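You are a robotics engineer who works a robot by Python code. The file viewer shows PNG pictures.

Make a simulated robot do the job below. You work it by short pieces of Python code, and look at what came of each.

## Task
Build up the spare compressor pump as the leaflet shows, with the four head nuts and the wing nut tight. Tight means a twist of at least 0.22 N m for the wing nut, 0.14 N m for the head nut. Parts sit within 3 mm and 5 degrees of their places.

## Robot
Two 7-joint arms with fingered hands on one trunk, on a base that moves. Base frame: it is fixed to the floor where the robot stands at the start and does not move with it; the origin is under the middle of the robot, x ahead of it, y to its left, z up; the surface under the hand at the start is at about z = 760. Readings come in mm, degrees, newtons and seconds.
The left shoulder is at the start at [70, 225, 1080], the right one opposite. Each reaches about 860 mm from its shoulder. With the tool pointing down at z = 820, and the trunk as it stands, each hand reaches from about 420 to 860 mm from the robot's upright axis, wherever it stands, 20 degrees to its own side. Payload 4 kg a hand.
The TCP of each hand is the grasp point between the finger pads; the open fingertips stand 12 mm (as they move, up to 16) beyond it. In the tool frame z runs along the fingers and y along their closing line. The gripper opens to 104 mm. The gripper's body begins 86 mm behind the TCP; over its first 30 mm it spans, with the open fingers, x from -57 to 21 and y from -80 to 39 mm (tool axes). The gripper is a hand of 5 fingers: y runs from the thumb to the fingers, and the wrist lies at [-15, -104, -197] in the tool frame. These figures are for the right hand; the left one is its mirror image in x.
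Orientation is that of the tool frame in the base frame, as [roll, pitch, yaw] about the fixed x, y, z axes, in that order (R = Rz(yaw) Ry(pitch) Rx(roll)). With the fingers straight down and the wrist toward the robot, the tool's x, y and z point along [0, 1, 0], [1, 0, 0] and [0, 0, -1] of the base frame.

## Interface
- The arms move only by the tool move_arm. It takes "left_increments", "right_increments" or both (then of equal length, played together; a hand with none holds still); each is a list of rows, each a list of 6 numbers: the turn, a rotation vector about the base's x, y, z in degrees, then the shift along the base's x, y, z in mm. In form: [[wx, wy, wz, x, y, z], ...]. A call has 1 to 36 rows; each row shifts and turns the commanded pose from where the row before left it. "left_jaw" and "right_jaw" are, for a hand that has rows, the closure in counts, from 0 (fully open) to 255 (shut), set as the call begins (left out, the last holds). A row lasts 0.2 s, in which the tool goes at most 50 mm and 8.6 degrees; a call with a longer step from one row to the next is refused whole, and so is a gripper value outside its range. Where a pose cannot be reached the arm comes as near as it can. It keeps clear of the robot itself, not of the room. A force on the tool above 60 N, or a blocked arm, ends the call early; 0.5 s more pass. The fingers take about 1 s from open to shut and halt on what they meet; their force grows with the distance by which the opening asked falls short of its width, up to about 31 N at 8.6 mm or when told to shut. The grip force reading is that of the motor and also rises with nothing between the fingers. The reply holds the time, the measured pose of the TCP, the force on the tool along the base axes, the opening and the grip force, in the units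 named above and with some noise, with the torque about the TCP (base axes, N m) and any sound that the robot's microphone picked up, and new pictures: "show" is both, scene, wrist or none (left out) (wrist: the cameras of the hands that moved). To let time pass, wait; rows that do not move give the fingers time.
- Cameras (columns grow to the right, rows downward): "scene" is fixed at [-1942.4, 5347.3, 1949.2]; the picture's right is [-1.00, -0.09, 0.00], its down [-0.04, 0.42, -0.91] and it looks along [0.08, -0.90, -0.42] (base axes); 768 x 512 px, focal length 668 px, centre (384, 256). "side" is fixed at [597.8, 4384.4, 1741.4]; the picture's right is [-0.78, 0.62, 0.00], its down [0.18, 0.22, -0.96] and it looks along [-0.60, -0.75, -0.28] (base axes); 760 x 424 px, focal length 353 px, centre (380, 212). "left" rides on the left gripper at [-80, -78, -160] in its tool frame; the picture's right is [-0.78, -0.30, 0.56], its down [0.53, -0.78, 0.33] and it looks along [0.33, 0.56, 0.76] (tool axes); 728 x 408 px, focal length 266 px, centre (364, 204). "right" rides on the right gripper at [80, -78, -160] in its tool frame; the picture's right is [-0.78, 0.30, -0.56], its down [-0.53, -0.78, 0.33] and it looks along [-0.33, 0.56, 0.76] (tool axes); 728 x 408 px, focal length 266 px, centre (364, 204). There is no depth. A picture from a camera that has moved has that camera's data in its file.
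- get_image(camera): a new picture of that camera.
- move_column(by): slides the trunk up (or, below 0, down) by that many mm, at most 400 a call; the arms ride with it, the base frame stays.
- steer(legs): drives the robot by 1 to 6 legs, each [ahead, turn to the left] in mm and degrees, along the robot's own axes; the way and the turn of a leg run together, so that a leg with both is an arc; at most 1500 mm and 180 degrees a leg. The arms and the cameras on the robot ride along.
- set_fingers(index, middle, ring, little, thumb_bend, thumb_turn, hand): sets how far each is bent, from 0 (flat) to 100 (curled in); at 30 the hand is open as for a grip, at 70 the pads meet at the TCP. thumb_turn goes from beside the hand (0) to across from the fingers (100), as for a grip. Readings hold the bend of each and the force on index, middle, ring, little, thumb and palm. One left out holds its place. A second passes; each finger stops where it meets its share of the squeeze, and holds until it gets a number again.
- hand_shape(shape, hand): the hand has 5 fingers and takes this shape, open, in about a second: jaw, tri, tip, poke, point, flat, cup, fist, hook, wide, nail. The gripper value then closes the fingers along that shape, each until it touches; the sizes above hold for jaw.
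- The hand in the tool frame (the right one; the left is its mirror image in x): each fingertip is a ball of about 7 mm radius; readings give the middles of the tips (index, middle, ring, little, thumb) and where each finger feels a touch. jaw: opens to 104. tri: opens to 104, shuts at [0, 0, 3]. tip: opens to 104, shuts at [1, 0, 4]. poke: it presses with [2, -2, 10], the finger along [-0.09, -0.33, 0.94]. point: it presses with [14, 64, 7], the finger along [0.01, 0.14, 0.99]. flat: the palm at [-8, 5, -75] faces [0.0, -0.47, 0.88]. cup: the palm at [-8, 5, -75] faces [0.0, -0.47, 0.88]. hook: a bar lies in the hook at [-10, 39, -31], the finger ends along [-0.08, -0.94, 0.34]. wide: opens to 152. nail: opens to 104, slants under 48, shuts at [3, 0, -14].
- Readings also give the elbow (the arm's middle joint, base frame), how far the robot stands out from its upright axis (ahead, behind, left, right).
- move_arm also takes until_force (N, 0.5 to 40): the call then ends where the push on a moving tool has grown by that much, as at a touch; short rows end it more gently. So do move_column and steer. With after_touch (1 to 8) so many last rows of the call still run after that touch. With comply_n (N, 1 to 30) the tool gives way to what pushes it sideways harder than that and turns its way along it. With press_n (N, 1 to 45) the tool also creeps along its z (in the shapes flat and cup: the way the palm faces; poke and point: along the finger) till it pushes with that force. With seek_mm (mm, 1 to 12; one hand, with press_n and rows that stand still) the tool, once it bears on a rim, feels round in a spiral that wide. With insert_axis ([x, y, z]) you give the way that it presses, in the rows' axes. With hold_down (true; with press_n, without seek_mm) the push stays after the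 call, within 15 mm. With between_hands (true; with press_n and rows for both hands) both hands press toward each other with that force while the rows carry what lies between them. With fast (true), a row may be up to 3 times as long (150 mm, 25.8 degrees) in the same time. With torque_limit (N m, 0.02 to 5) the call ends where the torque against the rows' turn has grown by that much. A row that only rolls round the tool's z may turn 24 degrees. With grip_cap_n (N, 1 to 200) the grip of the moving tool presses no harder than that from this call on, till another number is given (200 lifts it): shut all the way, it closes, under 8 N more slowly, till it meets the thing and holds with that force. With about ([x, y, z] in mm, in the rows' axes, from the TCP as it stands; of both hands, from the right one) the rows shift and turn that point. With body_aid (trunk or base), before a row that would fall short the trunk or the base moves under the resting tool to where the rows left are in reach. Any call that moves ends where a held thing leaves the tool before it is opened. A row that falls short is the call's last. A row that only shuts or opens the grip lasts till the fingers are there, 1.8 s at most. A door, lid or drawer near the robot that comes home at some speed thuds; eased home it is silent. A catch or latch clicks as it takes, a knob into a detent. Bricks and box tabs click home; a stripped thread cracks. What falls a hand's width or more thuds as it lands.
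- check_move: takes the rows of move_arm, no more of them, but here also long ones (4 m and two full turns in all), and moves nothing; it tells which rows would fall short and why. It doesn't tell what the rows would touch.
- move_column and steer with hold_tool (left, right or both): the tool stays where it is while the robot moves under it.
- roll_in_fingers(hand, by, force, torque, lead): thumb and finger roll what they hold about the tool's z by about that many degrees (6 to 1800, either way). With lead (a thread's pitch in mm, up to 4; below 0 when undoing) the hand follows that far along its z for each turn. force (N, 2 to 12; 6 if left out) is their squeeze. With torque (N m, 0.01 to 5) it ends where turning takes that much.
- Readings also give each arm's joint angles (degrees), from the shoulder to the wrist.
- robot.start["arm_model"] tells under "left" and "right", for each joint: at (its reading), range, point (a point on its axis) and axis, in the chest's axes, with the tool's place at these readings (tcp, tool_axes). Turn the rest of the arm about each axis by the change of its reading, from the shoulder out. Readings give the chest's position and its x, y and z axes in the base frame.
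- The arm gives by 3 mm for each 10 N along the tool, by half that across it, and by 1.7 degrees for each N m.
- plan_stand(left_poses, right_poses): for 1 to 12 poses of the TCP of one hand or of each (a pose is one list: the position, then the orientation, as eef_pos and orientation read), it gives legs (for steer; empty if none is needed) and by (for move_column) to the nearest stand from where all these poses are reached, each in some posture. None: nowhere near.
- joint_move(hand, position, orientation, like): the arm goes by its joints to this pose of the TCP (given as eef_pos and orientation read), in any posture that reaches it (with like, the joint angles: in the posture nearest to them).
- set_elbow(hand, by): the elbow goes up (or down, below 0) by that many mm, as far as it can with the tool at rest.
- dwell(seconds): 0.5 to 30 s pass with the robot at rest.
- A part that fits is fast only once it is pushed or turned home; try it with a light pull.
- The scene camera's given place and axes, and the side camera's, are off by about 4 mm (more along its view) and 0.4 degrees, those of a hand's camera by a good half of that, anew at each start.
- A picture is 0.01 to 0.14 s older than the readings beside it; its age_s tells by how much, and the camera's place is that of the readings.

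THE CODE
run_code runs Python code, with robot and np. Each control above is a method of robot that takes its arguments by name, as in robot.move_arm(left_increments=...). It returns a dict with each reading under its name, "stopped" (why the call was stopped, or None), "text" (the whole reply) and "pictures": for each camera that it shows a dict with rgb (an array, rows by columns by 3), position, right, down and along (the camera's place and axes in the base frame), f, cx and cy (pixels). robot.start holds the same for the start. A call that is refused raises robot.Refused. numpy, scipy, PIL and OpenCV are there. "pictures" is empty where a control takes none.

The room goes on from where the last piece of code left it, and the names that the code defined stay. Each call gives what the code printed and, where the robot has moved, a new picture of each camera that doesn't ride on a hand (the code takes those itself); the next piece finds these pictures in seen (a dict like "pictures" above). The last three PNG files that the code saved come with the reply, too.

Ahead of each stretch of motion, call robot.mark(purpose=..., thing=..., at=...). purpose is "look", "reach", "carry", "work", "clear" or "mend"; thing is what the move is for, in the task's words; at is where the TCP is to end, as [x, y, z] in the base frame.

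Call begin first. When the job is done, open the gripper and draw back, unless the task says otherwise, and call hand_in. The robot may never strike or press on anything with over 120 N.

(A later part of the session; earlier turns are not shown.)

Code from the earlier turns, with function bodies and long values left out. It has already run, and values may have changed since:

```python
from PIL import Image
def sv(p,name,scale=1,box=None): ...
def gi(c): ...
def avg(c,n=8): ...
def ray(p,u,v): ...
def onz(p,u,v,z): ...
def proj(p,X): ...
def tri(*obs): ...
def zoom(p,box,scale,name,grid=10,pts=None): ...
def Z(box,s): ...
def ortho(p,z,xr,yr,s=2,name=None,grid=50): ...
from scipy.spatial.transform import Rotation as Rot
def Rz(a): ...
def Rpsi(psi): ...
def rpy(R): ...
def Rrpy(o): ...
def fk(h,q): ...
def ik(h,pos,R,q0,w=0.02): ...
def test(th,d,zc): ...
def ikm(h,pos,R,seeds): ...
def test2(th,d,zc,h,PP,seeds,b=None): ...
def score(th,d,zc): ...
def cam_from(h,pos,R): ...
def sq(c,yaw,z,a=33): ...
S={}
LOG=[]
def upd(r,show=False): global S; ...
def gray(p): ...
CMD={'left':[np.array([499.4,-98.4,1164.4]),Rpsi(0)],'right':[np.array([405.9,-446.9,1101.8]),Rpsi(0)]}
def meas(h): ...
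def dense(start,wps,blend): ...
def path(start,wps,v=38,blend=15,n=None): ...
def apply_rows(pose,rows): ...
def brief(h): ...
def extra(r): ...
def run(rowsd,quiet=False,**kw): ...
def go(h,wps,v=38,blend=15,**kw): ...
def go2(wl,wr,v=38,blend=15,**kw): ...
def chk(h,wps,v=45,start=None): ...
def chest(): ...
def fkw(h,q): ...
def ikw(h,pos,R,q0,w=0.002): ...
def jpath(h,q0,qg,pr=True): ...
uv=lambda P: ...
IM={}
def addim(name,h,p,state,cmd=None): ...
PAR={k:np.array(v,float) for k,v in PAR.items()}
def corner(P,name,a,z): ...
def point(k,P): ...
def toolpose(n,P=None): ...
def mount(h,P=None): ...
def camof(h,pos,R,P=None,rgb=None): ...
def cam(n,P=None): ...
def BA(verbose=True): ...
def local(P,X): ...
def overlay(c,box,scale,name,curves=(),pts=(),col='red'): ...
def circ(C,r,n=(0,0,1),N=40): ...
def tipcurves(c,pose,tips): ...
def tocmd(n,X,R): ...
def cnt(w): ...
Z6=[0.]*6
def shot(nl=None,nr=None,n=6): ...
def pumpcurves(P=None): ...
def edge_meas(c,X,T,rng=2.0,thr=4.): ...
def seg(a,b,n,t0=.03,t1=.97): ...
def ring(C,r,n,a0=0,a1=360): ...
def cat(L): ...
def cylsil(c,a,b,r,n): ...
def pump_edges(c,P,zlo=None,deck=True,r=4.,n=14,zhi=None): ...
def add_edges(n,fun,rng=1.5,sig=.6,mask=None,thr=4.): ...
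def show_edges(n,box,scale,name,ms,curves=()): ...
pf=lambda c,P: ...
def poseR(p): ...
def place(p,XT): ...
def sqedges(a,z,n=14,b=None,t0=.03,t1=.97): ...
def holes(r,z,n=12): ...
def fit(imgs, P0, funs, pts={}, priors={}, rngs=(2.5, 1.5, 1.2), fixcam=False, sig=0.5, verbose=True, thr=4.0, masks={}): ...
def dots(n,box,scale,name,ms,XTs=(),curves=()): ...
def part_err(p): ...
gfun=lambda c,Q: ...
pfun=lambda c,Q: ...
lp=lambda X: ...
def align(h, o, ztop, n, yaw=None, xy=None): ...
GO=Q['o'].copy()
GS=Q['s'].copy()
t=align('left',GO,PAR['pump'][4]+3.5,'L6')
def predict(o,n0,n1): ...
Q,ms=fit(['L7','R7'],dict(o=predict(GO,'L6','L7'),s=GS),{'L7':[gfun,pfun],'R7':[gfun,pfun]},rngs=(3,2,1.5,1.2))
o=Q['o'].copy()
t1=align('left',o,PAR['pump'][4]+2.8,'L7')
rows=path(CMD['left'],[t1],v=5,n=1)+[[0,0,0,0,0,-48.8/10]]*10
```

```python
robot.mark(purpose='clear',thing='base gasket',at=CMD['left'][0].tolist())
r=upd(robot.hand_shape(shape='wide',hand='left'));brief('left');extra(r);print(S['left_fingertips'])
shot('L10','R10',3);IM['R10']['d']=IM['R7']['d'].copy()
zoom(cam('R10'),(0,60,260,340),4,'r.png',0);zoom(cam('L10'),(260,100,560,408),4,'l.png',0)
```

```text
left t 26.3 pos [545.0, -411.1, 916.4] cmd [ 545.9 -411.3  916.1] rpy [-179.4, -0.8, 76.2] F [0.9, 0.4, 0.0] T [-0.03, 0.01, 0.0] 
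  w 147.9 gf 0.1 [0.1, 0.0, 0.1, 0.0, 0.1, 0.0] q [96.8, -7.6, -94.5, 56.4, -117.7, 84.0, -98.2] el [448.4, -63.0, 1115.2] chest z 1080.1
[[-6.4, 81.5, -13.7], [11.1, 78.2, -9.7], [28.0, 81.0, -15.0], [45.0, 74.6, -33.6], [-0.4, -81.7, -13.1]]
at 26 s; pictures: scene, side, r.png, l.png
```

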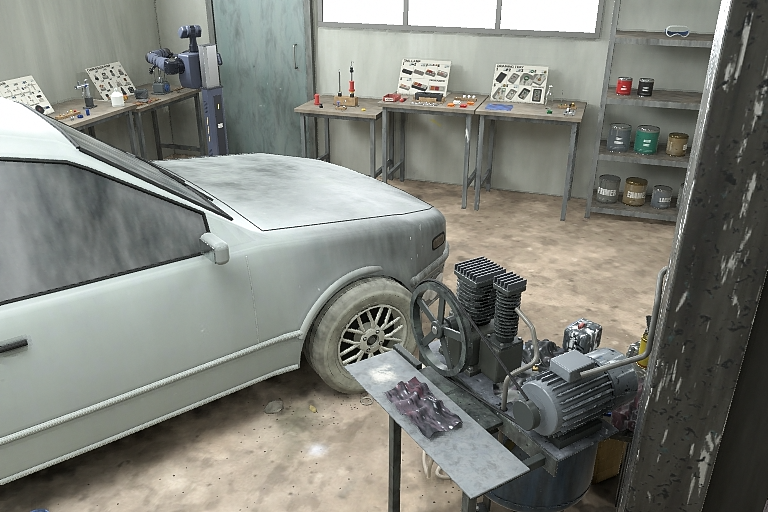

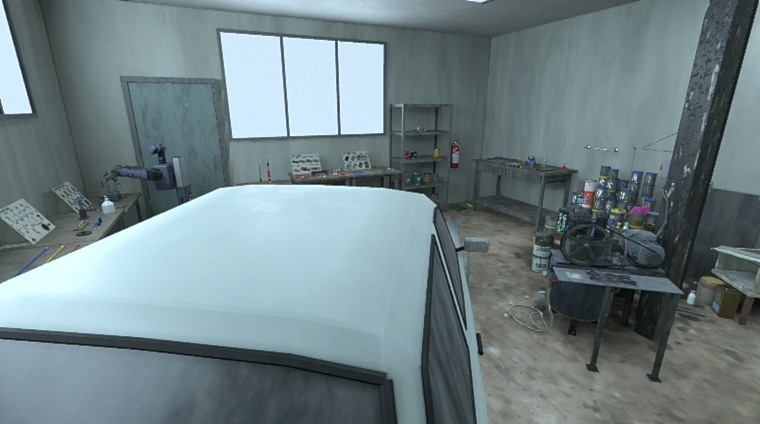

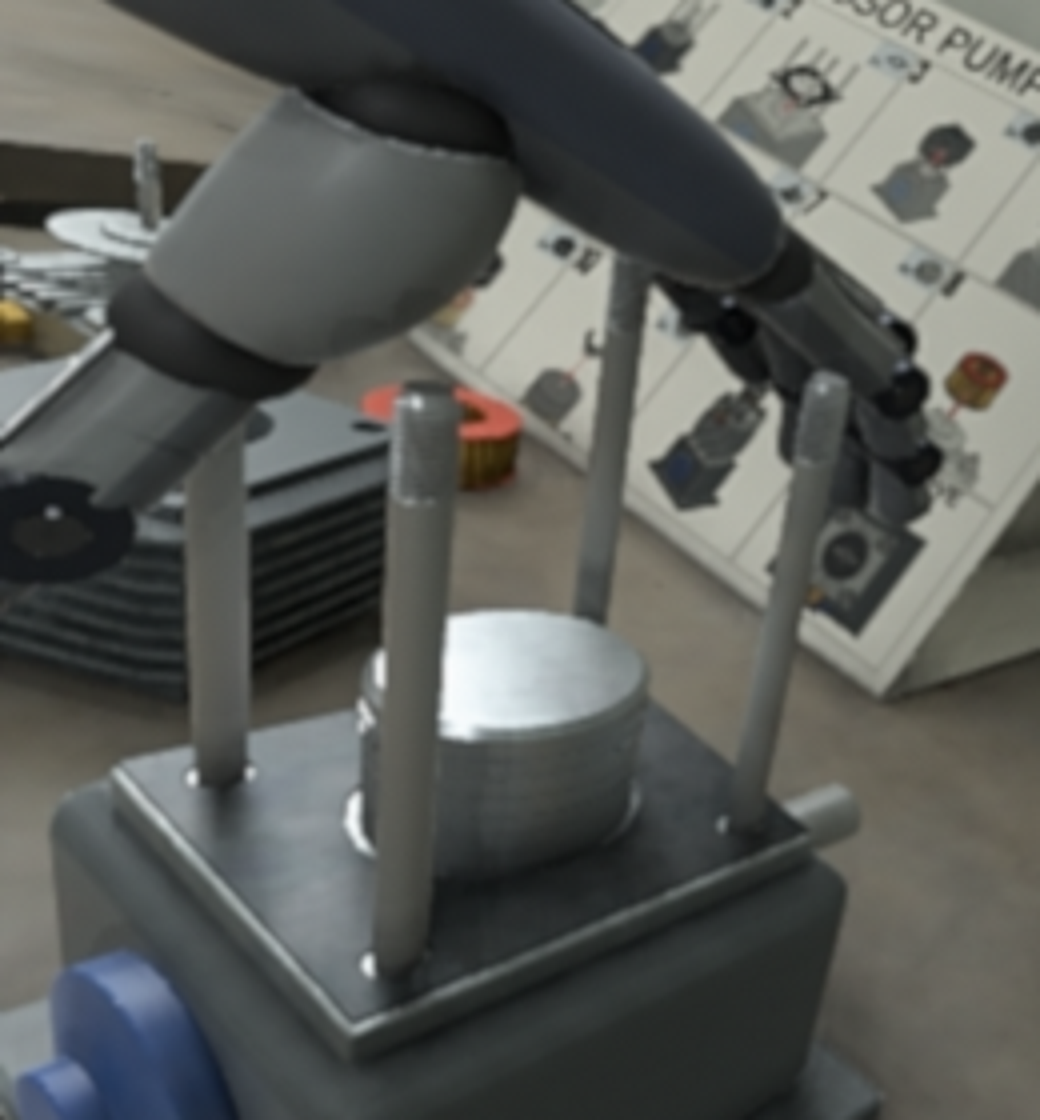

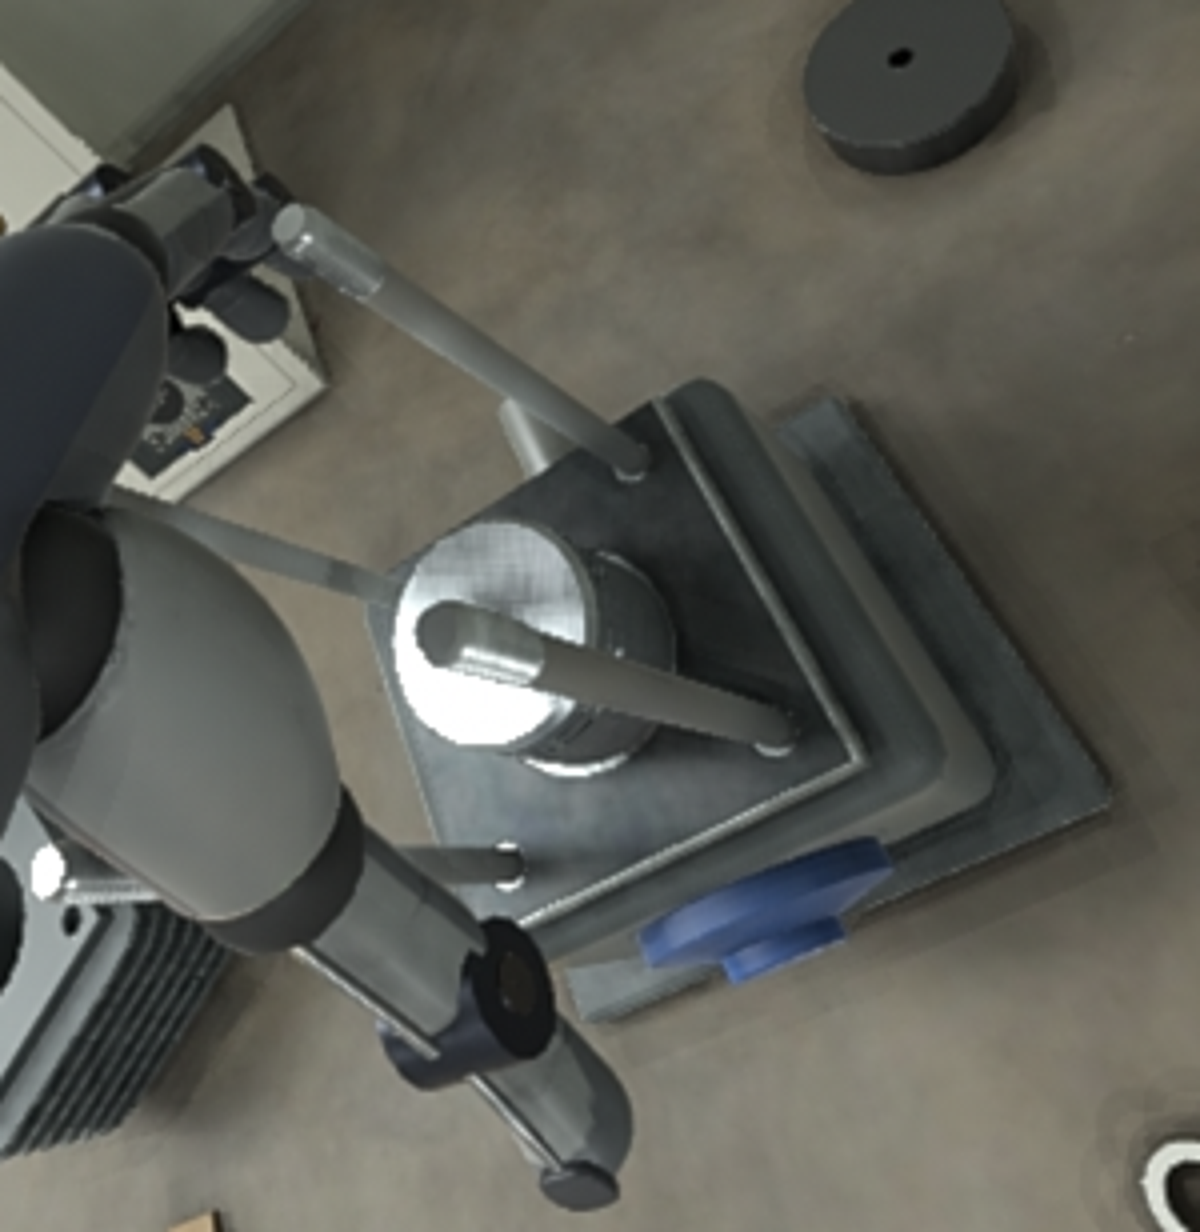

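```python
for n in ('L2','L4','L6','L7'): print(n,toolpose(n)[0]-IM[n]['cmd'][0])
c=PAR['c'];Rc=Rpsi(c[2])
X=np.array([c[0],c[1],c[3]-9.5])-2*Rc[:,0]+[1,.3,0]
robot.mark(purpose='reach',thing='cylinder',at=X.tolist())
p0=CMD['left'][0]
go('left',[(p0+[0,0,85],None),([X[0]-25,X[1]-70,1000],Rpsi(5)),([X[0],X[1],900],Rc),(X,Rc)],v=36,blend=18,left_jaw=40)
shot('L11',None,4);print(S['left_fingertips'])
cy=lambda c_,Q:place(Q['o'],cat([sqedges(Q['s'][0],0),holes(Q['s'][1],0),ring([0,0,0],Q['s'][2],40)]))
Q0=dict(o=np.array([c[0],c[1],c[3],0,0,c[2]]),s=[41.6,4.6,23])
dots('L11',(260,100,560,408),4,'l.png',[],[cy(None,Q0)],tipcurves(cam('L11'),toolpose('L11'),S['left_fingertips']))
```

```text
L2 [-1.7 -0.6  0.7]
L4 [ 0.  -0.2  0.4]
L6 [-0.  -1.7 -1.5]
L7 [-0.4 -1.3 -0.3]
left t 29.9 pos [632.2, -180.6, 824.1] cmd [ 631.6 -180.7  823.4] rpy [180.0, -0.1, 104.5] F [0.0, 0.7, 0.3] T [0.02, -0.04, -0.01] 
  w 129.4 gf 0.1 [0.0, 0.1, 0.0, 0.1, 0.1, 0.0] q [89.9, 26.6, -100.4, 90.7, -125.0, 92.6, -68.8] el [530.1, 112.0, 1075.2] chest z 1081.1
  >> left joints allow a turn about the tool's z of: [80.0, -100.0]
[[-5.6, 69.9, -5.0], [11.1, 70.0, -3.9], [27.7, 71.7, -7.2], [43.2, 69.1, -28.9], [0.0, -71.3, -5.5]]
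at 30 s; pictures: scene, side, l.png
```

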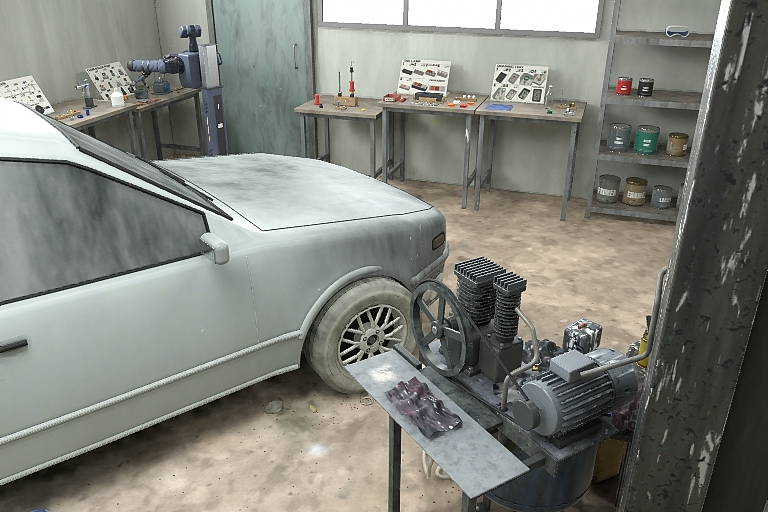

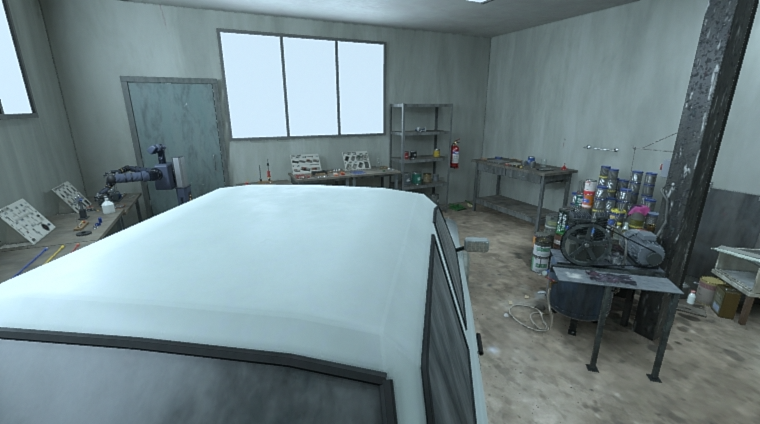

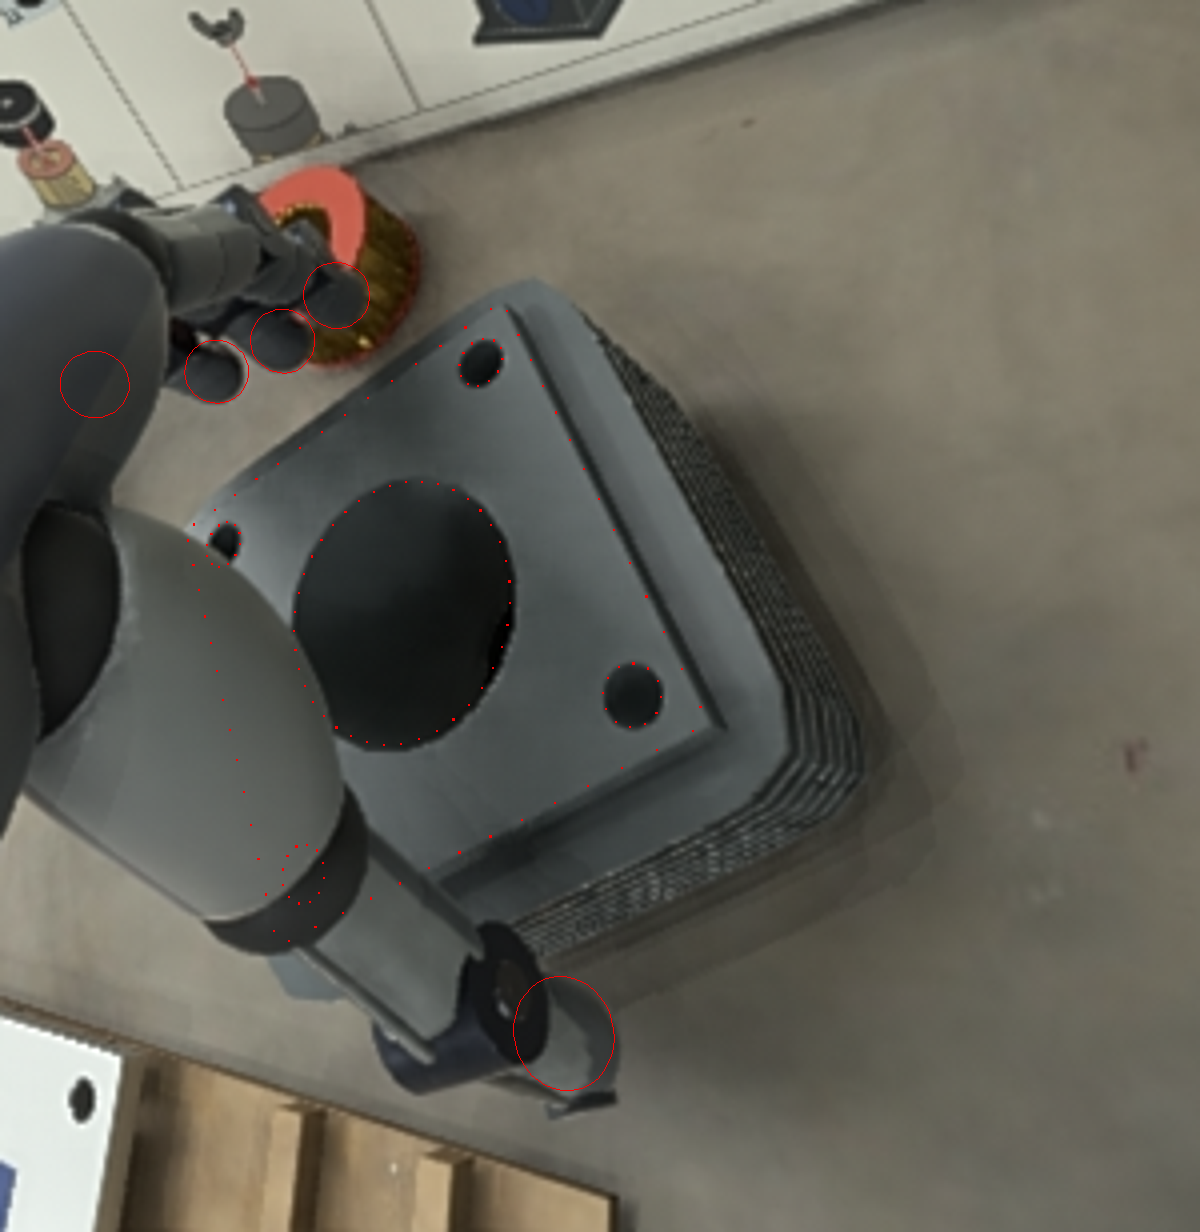

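```python
def cylfin(c_,Q):
    b,dz=Q['f'];return place(Q['o'],sqedges(b,dz,12,t0=.15,t1=.85))
cyt=lambda c_,Q:place(Q['o'],cat([holes(Q['s'][1],0),ring([0,0,0],Q['s'][2],40)]))
cyf=lambda c_,Q:place(Q['o'],sqedges(Q['s'][0],0))
F=[cyt,cylfin,cyf]
Q,ms=fit(['L11','L2','R3'],dict(o=Q0['o'],s=[42,4.6,23.3],f=[51,-7]),{'L11':F,'L2':F,'R3':F+[pfun]},priors={'o':(Q0['o'],np.array([.5,.5,.5,.01,.01,.3]))},rngs=(2,1.5,1.2))
dots('R3',(0,130,120,250),9,'r.png',ms['R3'],[f_(None,Q) for f_ in F])
sv(cam('L11'),'l.png',4,(100,0,480,170))
CS=Q['s'].copy();CF=Q['f'].copy();CO=Q['o'].copy()
p,R=toolpose('L11');print('in tool',R.T@(Q['o'][:3]-p))
```

```text
o [629.97, -179.71, 832.0, 0.0, -0.0, 15.06] +- [0.33, 0.51, 0.43, 0.01, 0.01, 0.11]
s [42.01, 4.5, 23.84] +- [0.08, 0.06, 0.07]
f [52.34, -7.49] +- [0.1, 0.12]
im_L11 [0.1, -0.79, -0.44, -0.05, -0.05, 0.03] +- [0.32, 0.49, 0.48, 0.11, 0.12, 0.1]
im_L2 [-0.86, -0.75, -0.69, -0.05, 0.06, -0.1] +- [0.49, 0.58, 0.61, 0.1, 0.1, 0.13]
im_R3 [0.72, 0.92, 0.17, -0.05, 0.03, 0.04] +- [0.25, 0.21, 0.4, 0.07, 0.07, 0.05]
med res px 0.18
in tool [ 2.7 -2.5 -8.3]
at 30 s; pictures: r.png, l.png
```

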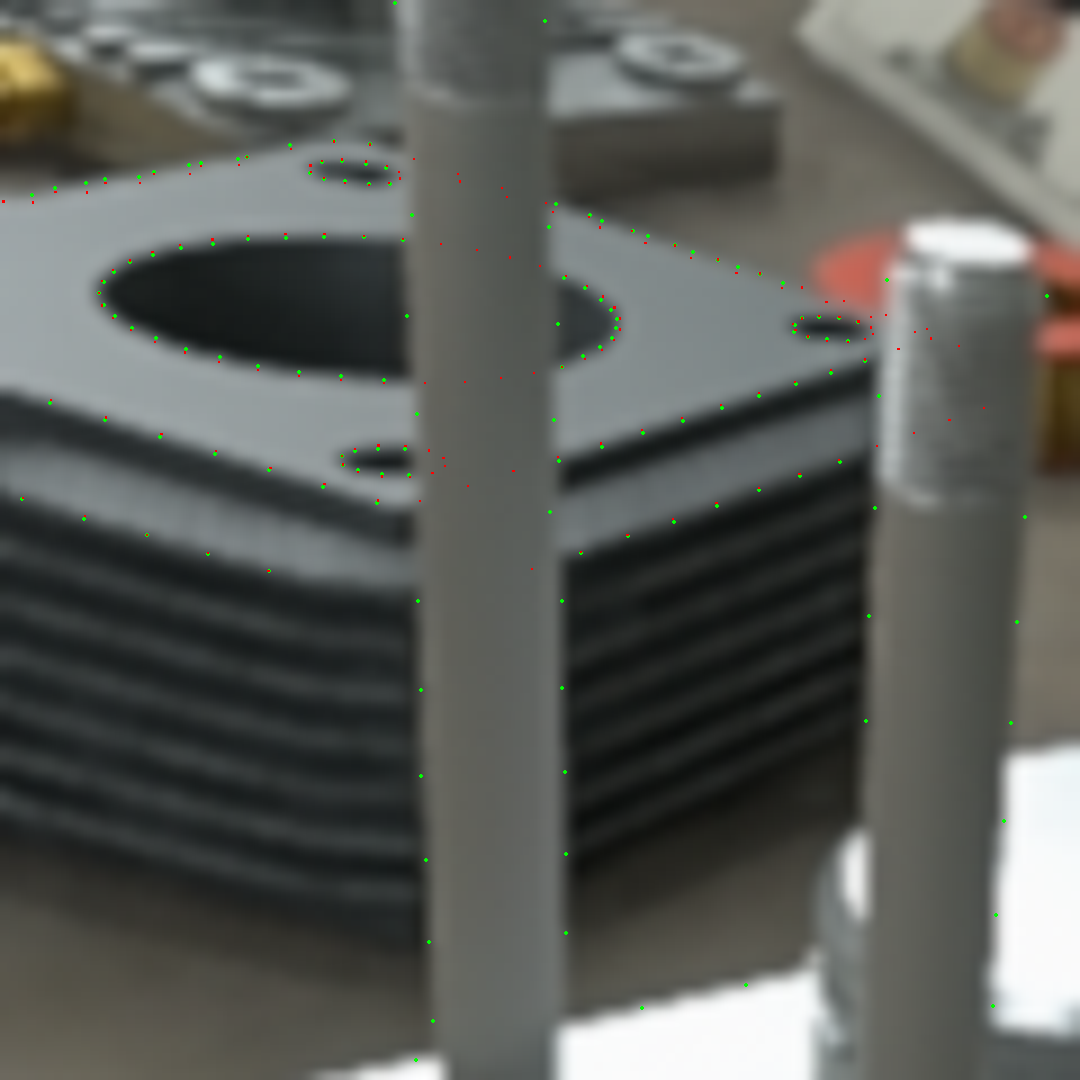

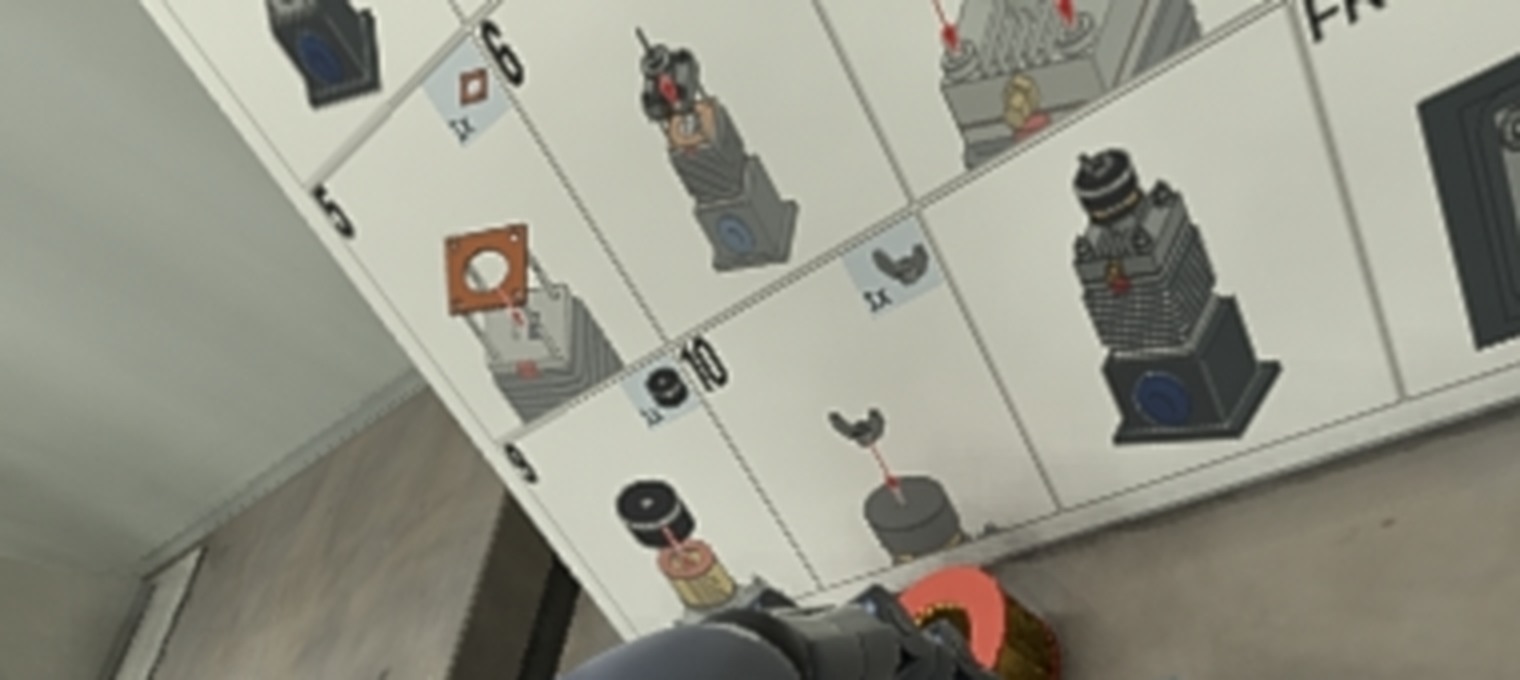

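```python
R=CMD['left'][1]
go('left',[(CMD['left'][0]-2*R[:,1]+[0,0,-3.2],None)],v=5,quiet=True)
run({'left':[Z6]*3},left_jaw=108,grip_cap_n=200);print(S['left_fingertips'])
```

```text
>> left joints allow a turn about the tool's z of: [80.0, -100.0]
left t 32.2 pos [629.7, -181.4, 820.8] cmd [ 629.6 -181.2  820.2] rpy [-179.6, 0.3, 104.4] F [1.8, -1.0, 2.7] T [-0.11, 0.15, -0.14] 
  w 103.5 gf 31.2 [19.0, 10.1, 4.8, 0.2, 31.7, 0.0] q [89.6, 26.6, -100.4, 91.1, -125.1, 92.3, -68.4] el [530.5, 114.5, 1073.5] chest z 1081.2
  >> left_mean force: [1.19, 0.46, 0.98] | left_touch: [[-6.1, 52.2, -4.4], [11.3, 51.7, 4.0], [27.9, 51.9, 0.4], -, [0.0, -50.9, -4.4]] | right_mean force: [0.08, -0.17, 0.08] | left joints allow a turn about the tool's z of: [80.0, -100.0]
[[-6.8, 57.5, 3.1], [10.4, 57.3, 3.6], [27.8, 57.8, -0.2], [41.9, 46.7, -14.0], [-0.1, -57.0, 2.2]]
at 32 s; pictures: scene, side
```

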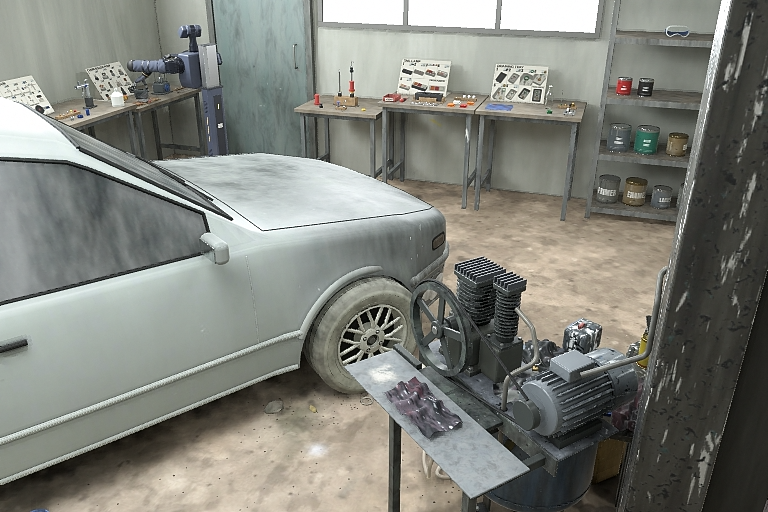

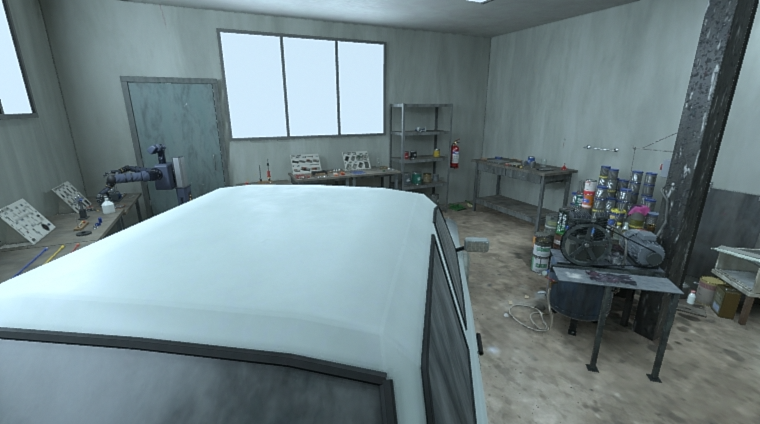

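```python
robot.mark(purpose='carry',thing='cylinder',at=[544.5,-412.5,917.])
go('left',[(CMD['left'][0]+[0,0,25],None)],v=10)
shot('L12',None,4)
Q,ms=fit(['L12'],dict(o=CO+[0,0,22,0,0,0]),{'L12':[lambda c_,Q:cyt(c_,dict(Q,s=CS)),lambda c_,Q:cylfin(c_,dict(Q,f=CF)),lambda c_,Q:cyf(c_,dict(Q,s=CS))]},rngs=(4,3,2,1.5,1.2),fixcam=True)
p,R=toolpose('L12');print('in tool',R.T@(Q['o'][:3]-p),R.T@poseR(Q['o'])[:,2]*57.3)
dots('L12',(280,140,520,370),5,'l.png',ms['L12'],[f_(None,dict(Q,s=CS,f=CF)) for f_ in F])
```

```text
STOPPED: stopped in row 5 (left hand): the held thing left the tool; the commanded pose is now the measured one
left t 33.9 pos [630.6, -181.4, 846.7] cmd [ 630.6 -181.4  846.7] rpy [180.0, 0.1, 104.6] F [0.0, 0.0, -0.1] T [0.04, -0.01, -0.02] 
  w 89.1 gf 0.1 [0.0, 0.0, 0.0, 0.0, 0.1, 0.0] q [92.0, 26.9, -99.2, 91.9, -123.2, 94.5, -69.4] el [533.0, 116.1, 1089.3] chest z 1081.1
  >> left joints allow a turn about the tool's z of: [80.0, -100.0] | stopped in row 5 (left hand): the held thing left the tool; the commanded pose is now the measured one
o [629.42, -181.73, 852.7, -2.05, -4.92, 12.3] +- [0.21, 0.33, 0.87, 0.66, 0.77, 0.23]
med res px 0.32
in tool [-0.4 -1.5 -5.4] [  3.1  -4.2 -57.1]
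at 34 s; pictures: scene, side, l.png
```

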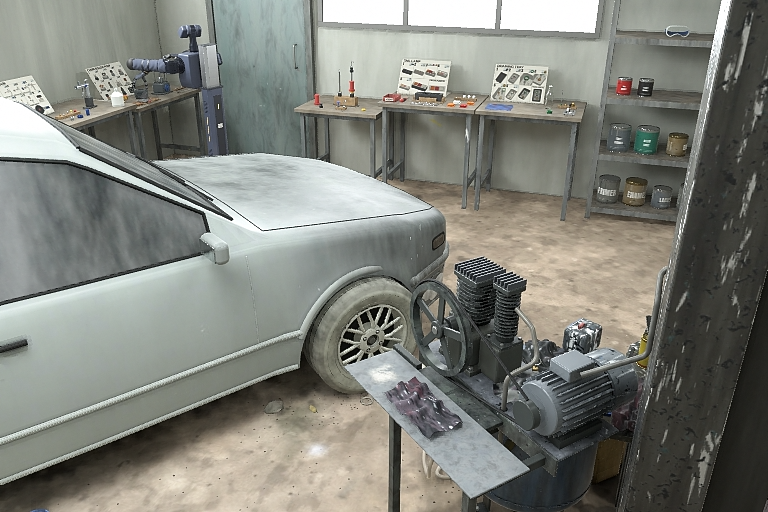

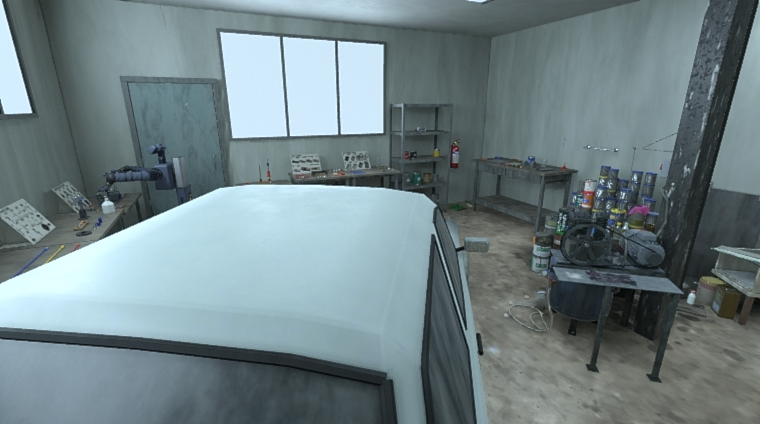

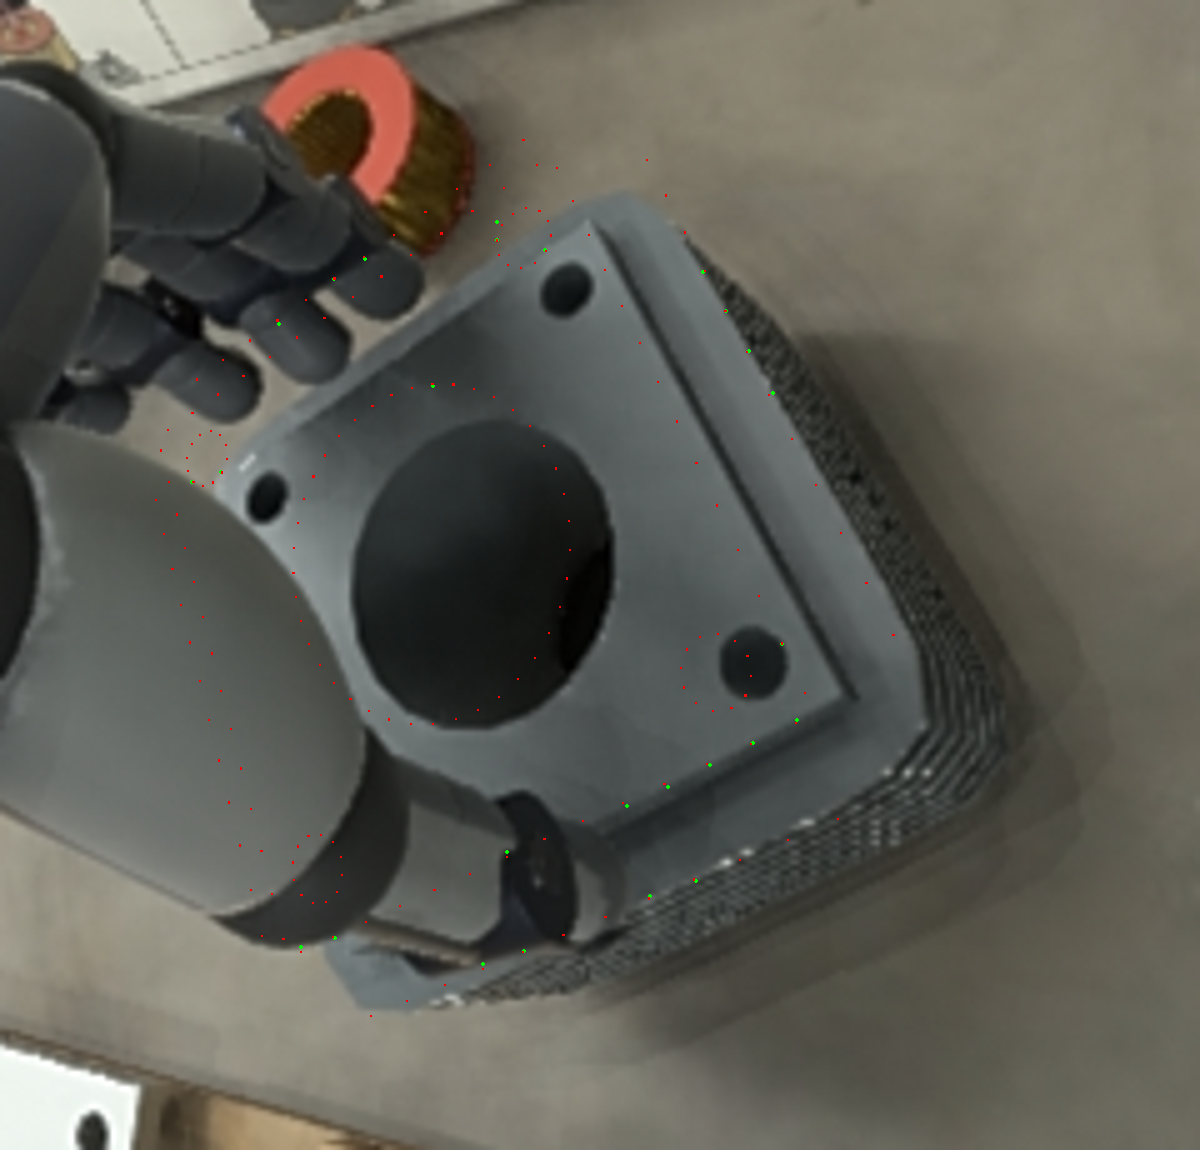

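```python
print(LOG[-1].get('stopped'));print(S['text'][:300])
FC=[lambda c_,Q:cyt(c_,dict(Q,s=CS)),lambda c_,Q:cylfin(c_,dict(Q,f=CF)),lambda c_,Q:cyf(c_,dict(Q,s=CS))]
z=Z((280,140),5)
Q,ms=fit(['L12'],dict(o=CO),{'L12':FC},pts={'L12':[(lp([33,-33,0]),z(567,290)),(lp([-33,-33,0]),z(753,663)),(lp([33,33,0]),z(267,497))]},priors={'o':(CO,np.array([5,5,.5,.01,.01,3]))},fixcam=True)
print(CO)
shot(None,'R12',4);IM['R12']['d']=IM['R7']['d'].copy()
Q2,ms=fit(['R12'],dict(o=CO),{'R12':FC+[pfun]},priors={'o':(CO,np.array([5,5,.01,.01,.01,3]))},rngs=(2.5,2,1.5))
Q3,ms=fit(['R3'],dict(o=CO),{'R3':FC+[pfun]},priors={'o':(CO,np.array([5,5,.01,.01,.01,3]))},rngs=(2.5,2,1.5))
zoom(cam('R12'),(0,20,160,260),6,'r.png',0)
CO2=Q['o'].copy()
```

```text
stopped in row 5 (left hand): the held thing left the tool; the commanded pose is now the measured one
time: 33.9
left_eef_pos: [630.6, -181.4, 846.7]
left_orientation: [180.0, 0.1, 104.6]
left_contact_force: [0.0, 0.0, -0.1]
left_torque: [0.04, -0.01, -0.02]
left_grip_width: 89.1
left_grip_force: 0.1
left_shape: wide
left_bend: [36.0, 37.0, 37.0, 38.0, 35.0, 98.0]
left_finger forces: [0.0, 0.0, 0.0,
o [631.24, -178.1, 832.19, 0.0, 0.0, 15.61] +- [0.09, 0.1, 0.2, 0.01, 0.01, 0.1]
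med res px 0.14
[ 630.  -179.7  832.     0.    -0.    15.1]
o [629.57, -180.34, 832.0, 0.0, -0.0, 15.67] +- [0.42, 0.63, 0.01, 0.01, 0.01, 0.31]
im_R12 [0.81, 1.01, 0.06, -0.09, -0.04, -0.0] +- [0.26, 0.21, 0.42, 0.07, 0.07, 0.06]
med res px 0.24
o [629.44, -180.71, 832.0, 0.0, -0.0, 15.19] +- [0.41, 0.58, 0.01, 0.01, 0.01, 0.29]
im_R3 [0.77, 1.08, 0.38, -0.14, 0.07, 0.03] +- [0.27, 0.21, 0.45, 0.07, 0.07, 0.06]
med res px 0.25
at 34 s; pictures: r.png
```

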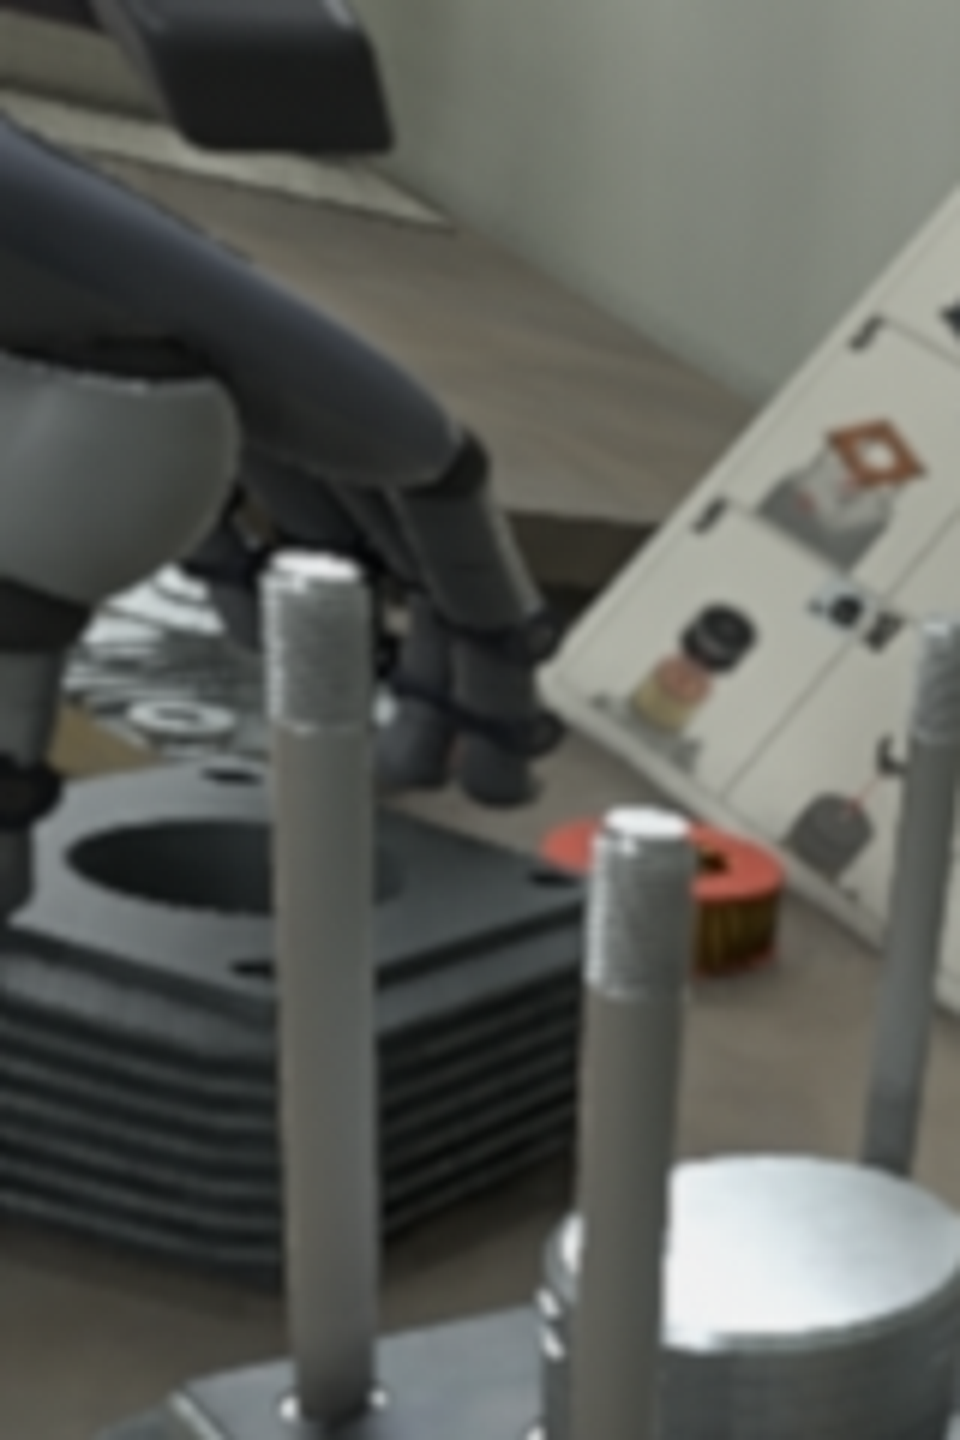

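```python
Rc=Rpsi(CO2[5])
t=tocmd('L12',np.array([CO2[0],CO2[1],832.2-23])-2.5*Rc[:,0],Rc);print(t[0])
robot.mark(purpose='mend',thing='cylinder',at=t[0].tolist())
run({'left':[Z6]+path(CMD['left'],[t],v=14)},left_jaw=45)
run({'left':[Z6]*3},left_jaw=112);print(S['left_fingertips'])
shot('L13',None,3)
run({'left':[[0,0,0,0,0,2.5]]*3+[Z6]*2});print(S['left_fingertips'])
shot('L14','R14',2)
a=Image.fromarray(IM['L13']['rgb']).crop((280,140,520,370)).resize((720,690),Image.BICUBIC);b=Image.fromarray(IM['L14']['rgb']).crop((280,140,520,370)).resize((720,690),Image.BICUBIC)
Image.fromarray(np.hstack([a,b])).save('l.png');zoom(cam('R14'),(0,60,160,260),6,'r.png',0)
```

```text
[ 631.8 -180.9  808.6]
left t 36.1 pos [631.1, -180.7, 809.1] cmd [ 631.8 -180.9  808.6] rpy [180.0, -0.1, 105.5] F [1.2, -0.5, 0.1] T [0.01, 0.03, -0.01] 
  w 125.5 gf 0.0 [0.0, 0.0, 0.0, 0.1, 0.1, 0.0] q [88.5, 26.1, -101.2, 90.2, -125.9, 92.0, -67.1] el [528.5, 108.9, 1071.2] chest z 1081.1
  >> left joints allow a turn about the tool's z of: [80.0, -100.0]
left t 37.5 pos [631.1, -179.4, 808.5] cmd [ 631.8 -180.9  808.6] rpy [-179.9, -0.1, 105.5] F [0.1, 0.8, 1.7] T [-0.02, 0.09, -0.01] 
  w 98.2 gf 5.8 [5.4, 0.2, 0.7, 0.1, 6.4, 0.0] q [88.6, 26.2, -101.1, 90.2, -125.8, 92.1, -67.2] el [528.5, 108.9, 1071.2] chest z 1081.1
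  >> left_mean force: [0.49, 0.32, 1.32] | left_touch: [[-7.2, 50.8, -15.4], -, [28.2, 51.1, 0.0], -, [-0.7, -51.5, -15.5]] | right_mean force: [0.11, -0.07, -0.14] | left joints allow a turn about the tool's z of: [80.0, -100.0]
[[-5.5, 61.2, 1.6], [11.1, 58.1, 3.4], [29.0, 57.0, 0.0], [43.4, 59.1, -20.7], [0.3, -61.1, 1.1]]
left t 39.0 pos [631.5, -180.7, 815.2] cmd [ 631.8 -180.9  816.1] rpy [180.0, 0.0, 105.5] F [-0.4, 0.6, 1.6] T [-0.05, 0.03, -0.05] 
  w 104.4 gf 14.0 [9.1, 3.6, 1.9, 0.0, 15.7, 0.0] q [89.2, 26.3, -100.8, 90.5, -125.4, 92.6, -67.4] el [531.5, 109.0, 1073.8] chest z 1081.2
  >> left_mean force: [-0.43, 0.5, -0.49] | left_touch: [[-5.8, 50.9, -9.3], [10.6, 50.4, 4.2], [27.8, 50.9, 1.0], -, [-1.7, -52.3, -8.3]] | right_mean force: [0.16, 0.05, -0.05] | left joints allow a turn about the tool's z of: [80.0, -100.0]
[[-5.7, 59.0, 1.8], [10.8, 56.5, 3.2], [28.5, 57.2, 1.0], [42.7, 59.1, -20.5], [-0.3, -59.7, 0.9]]
at 39 s; pictures: scene, side, l.png, r.png
```

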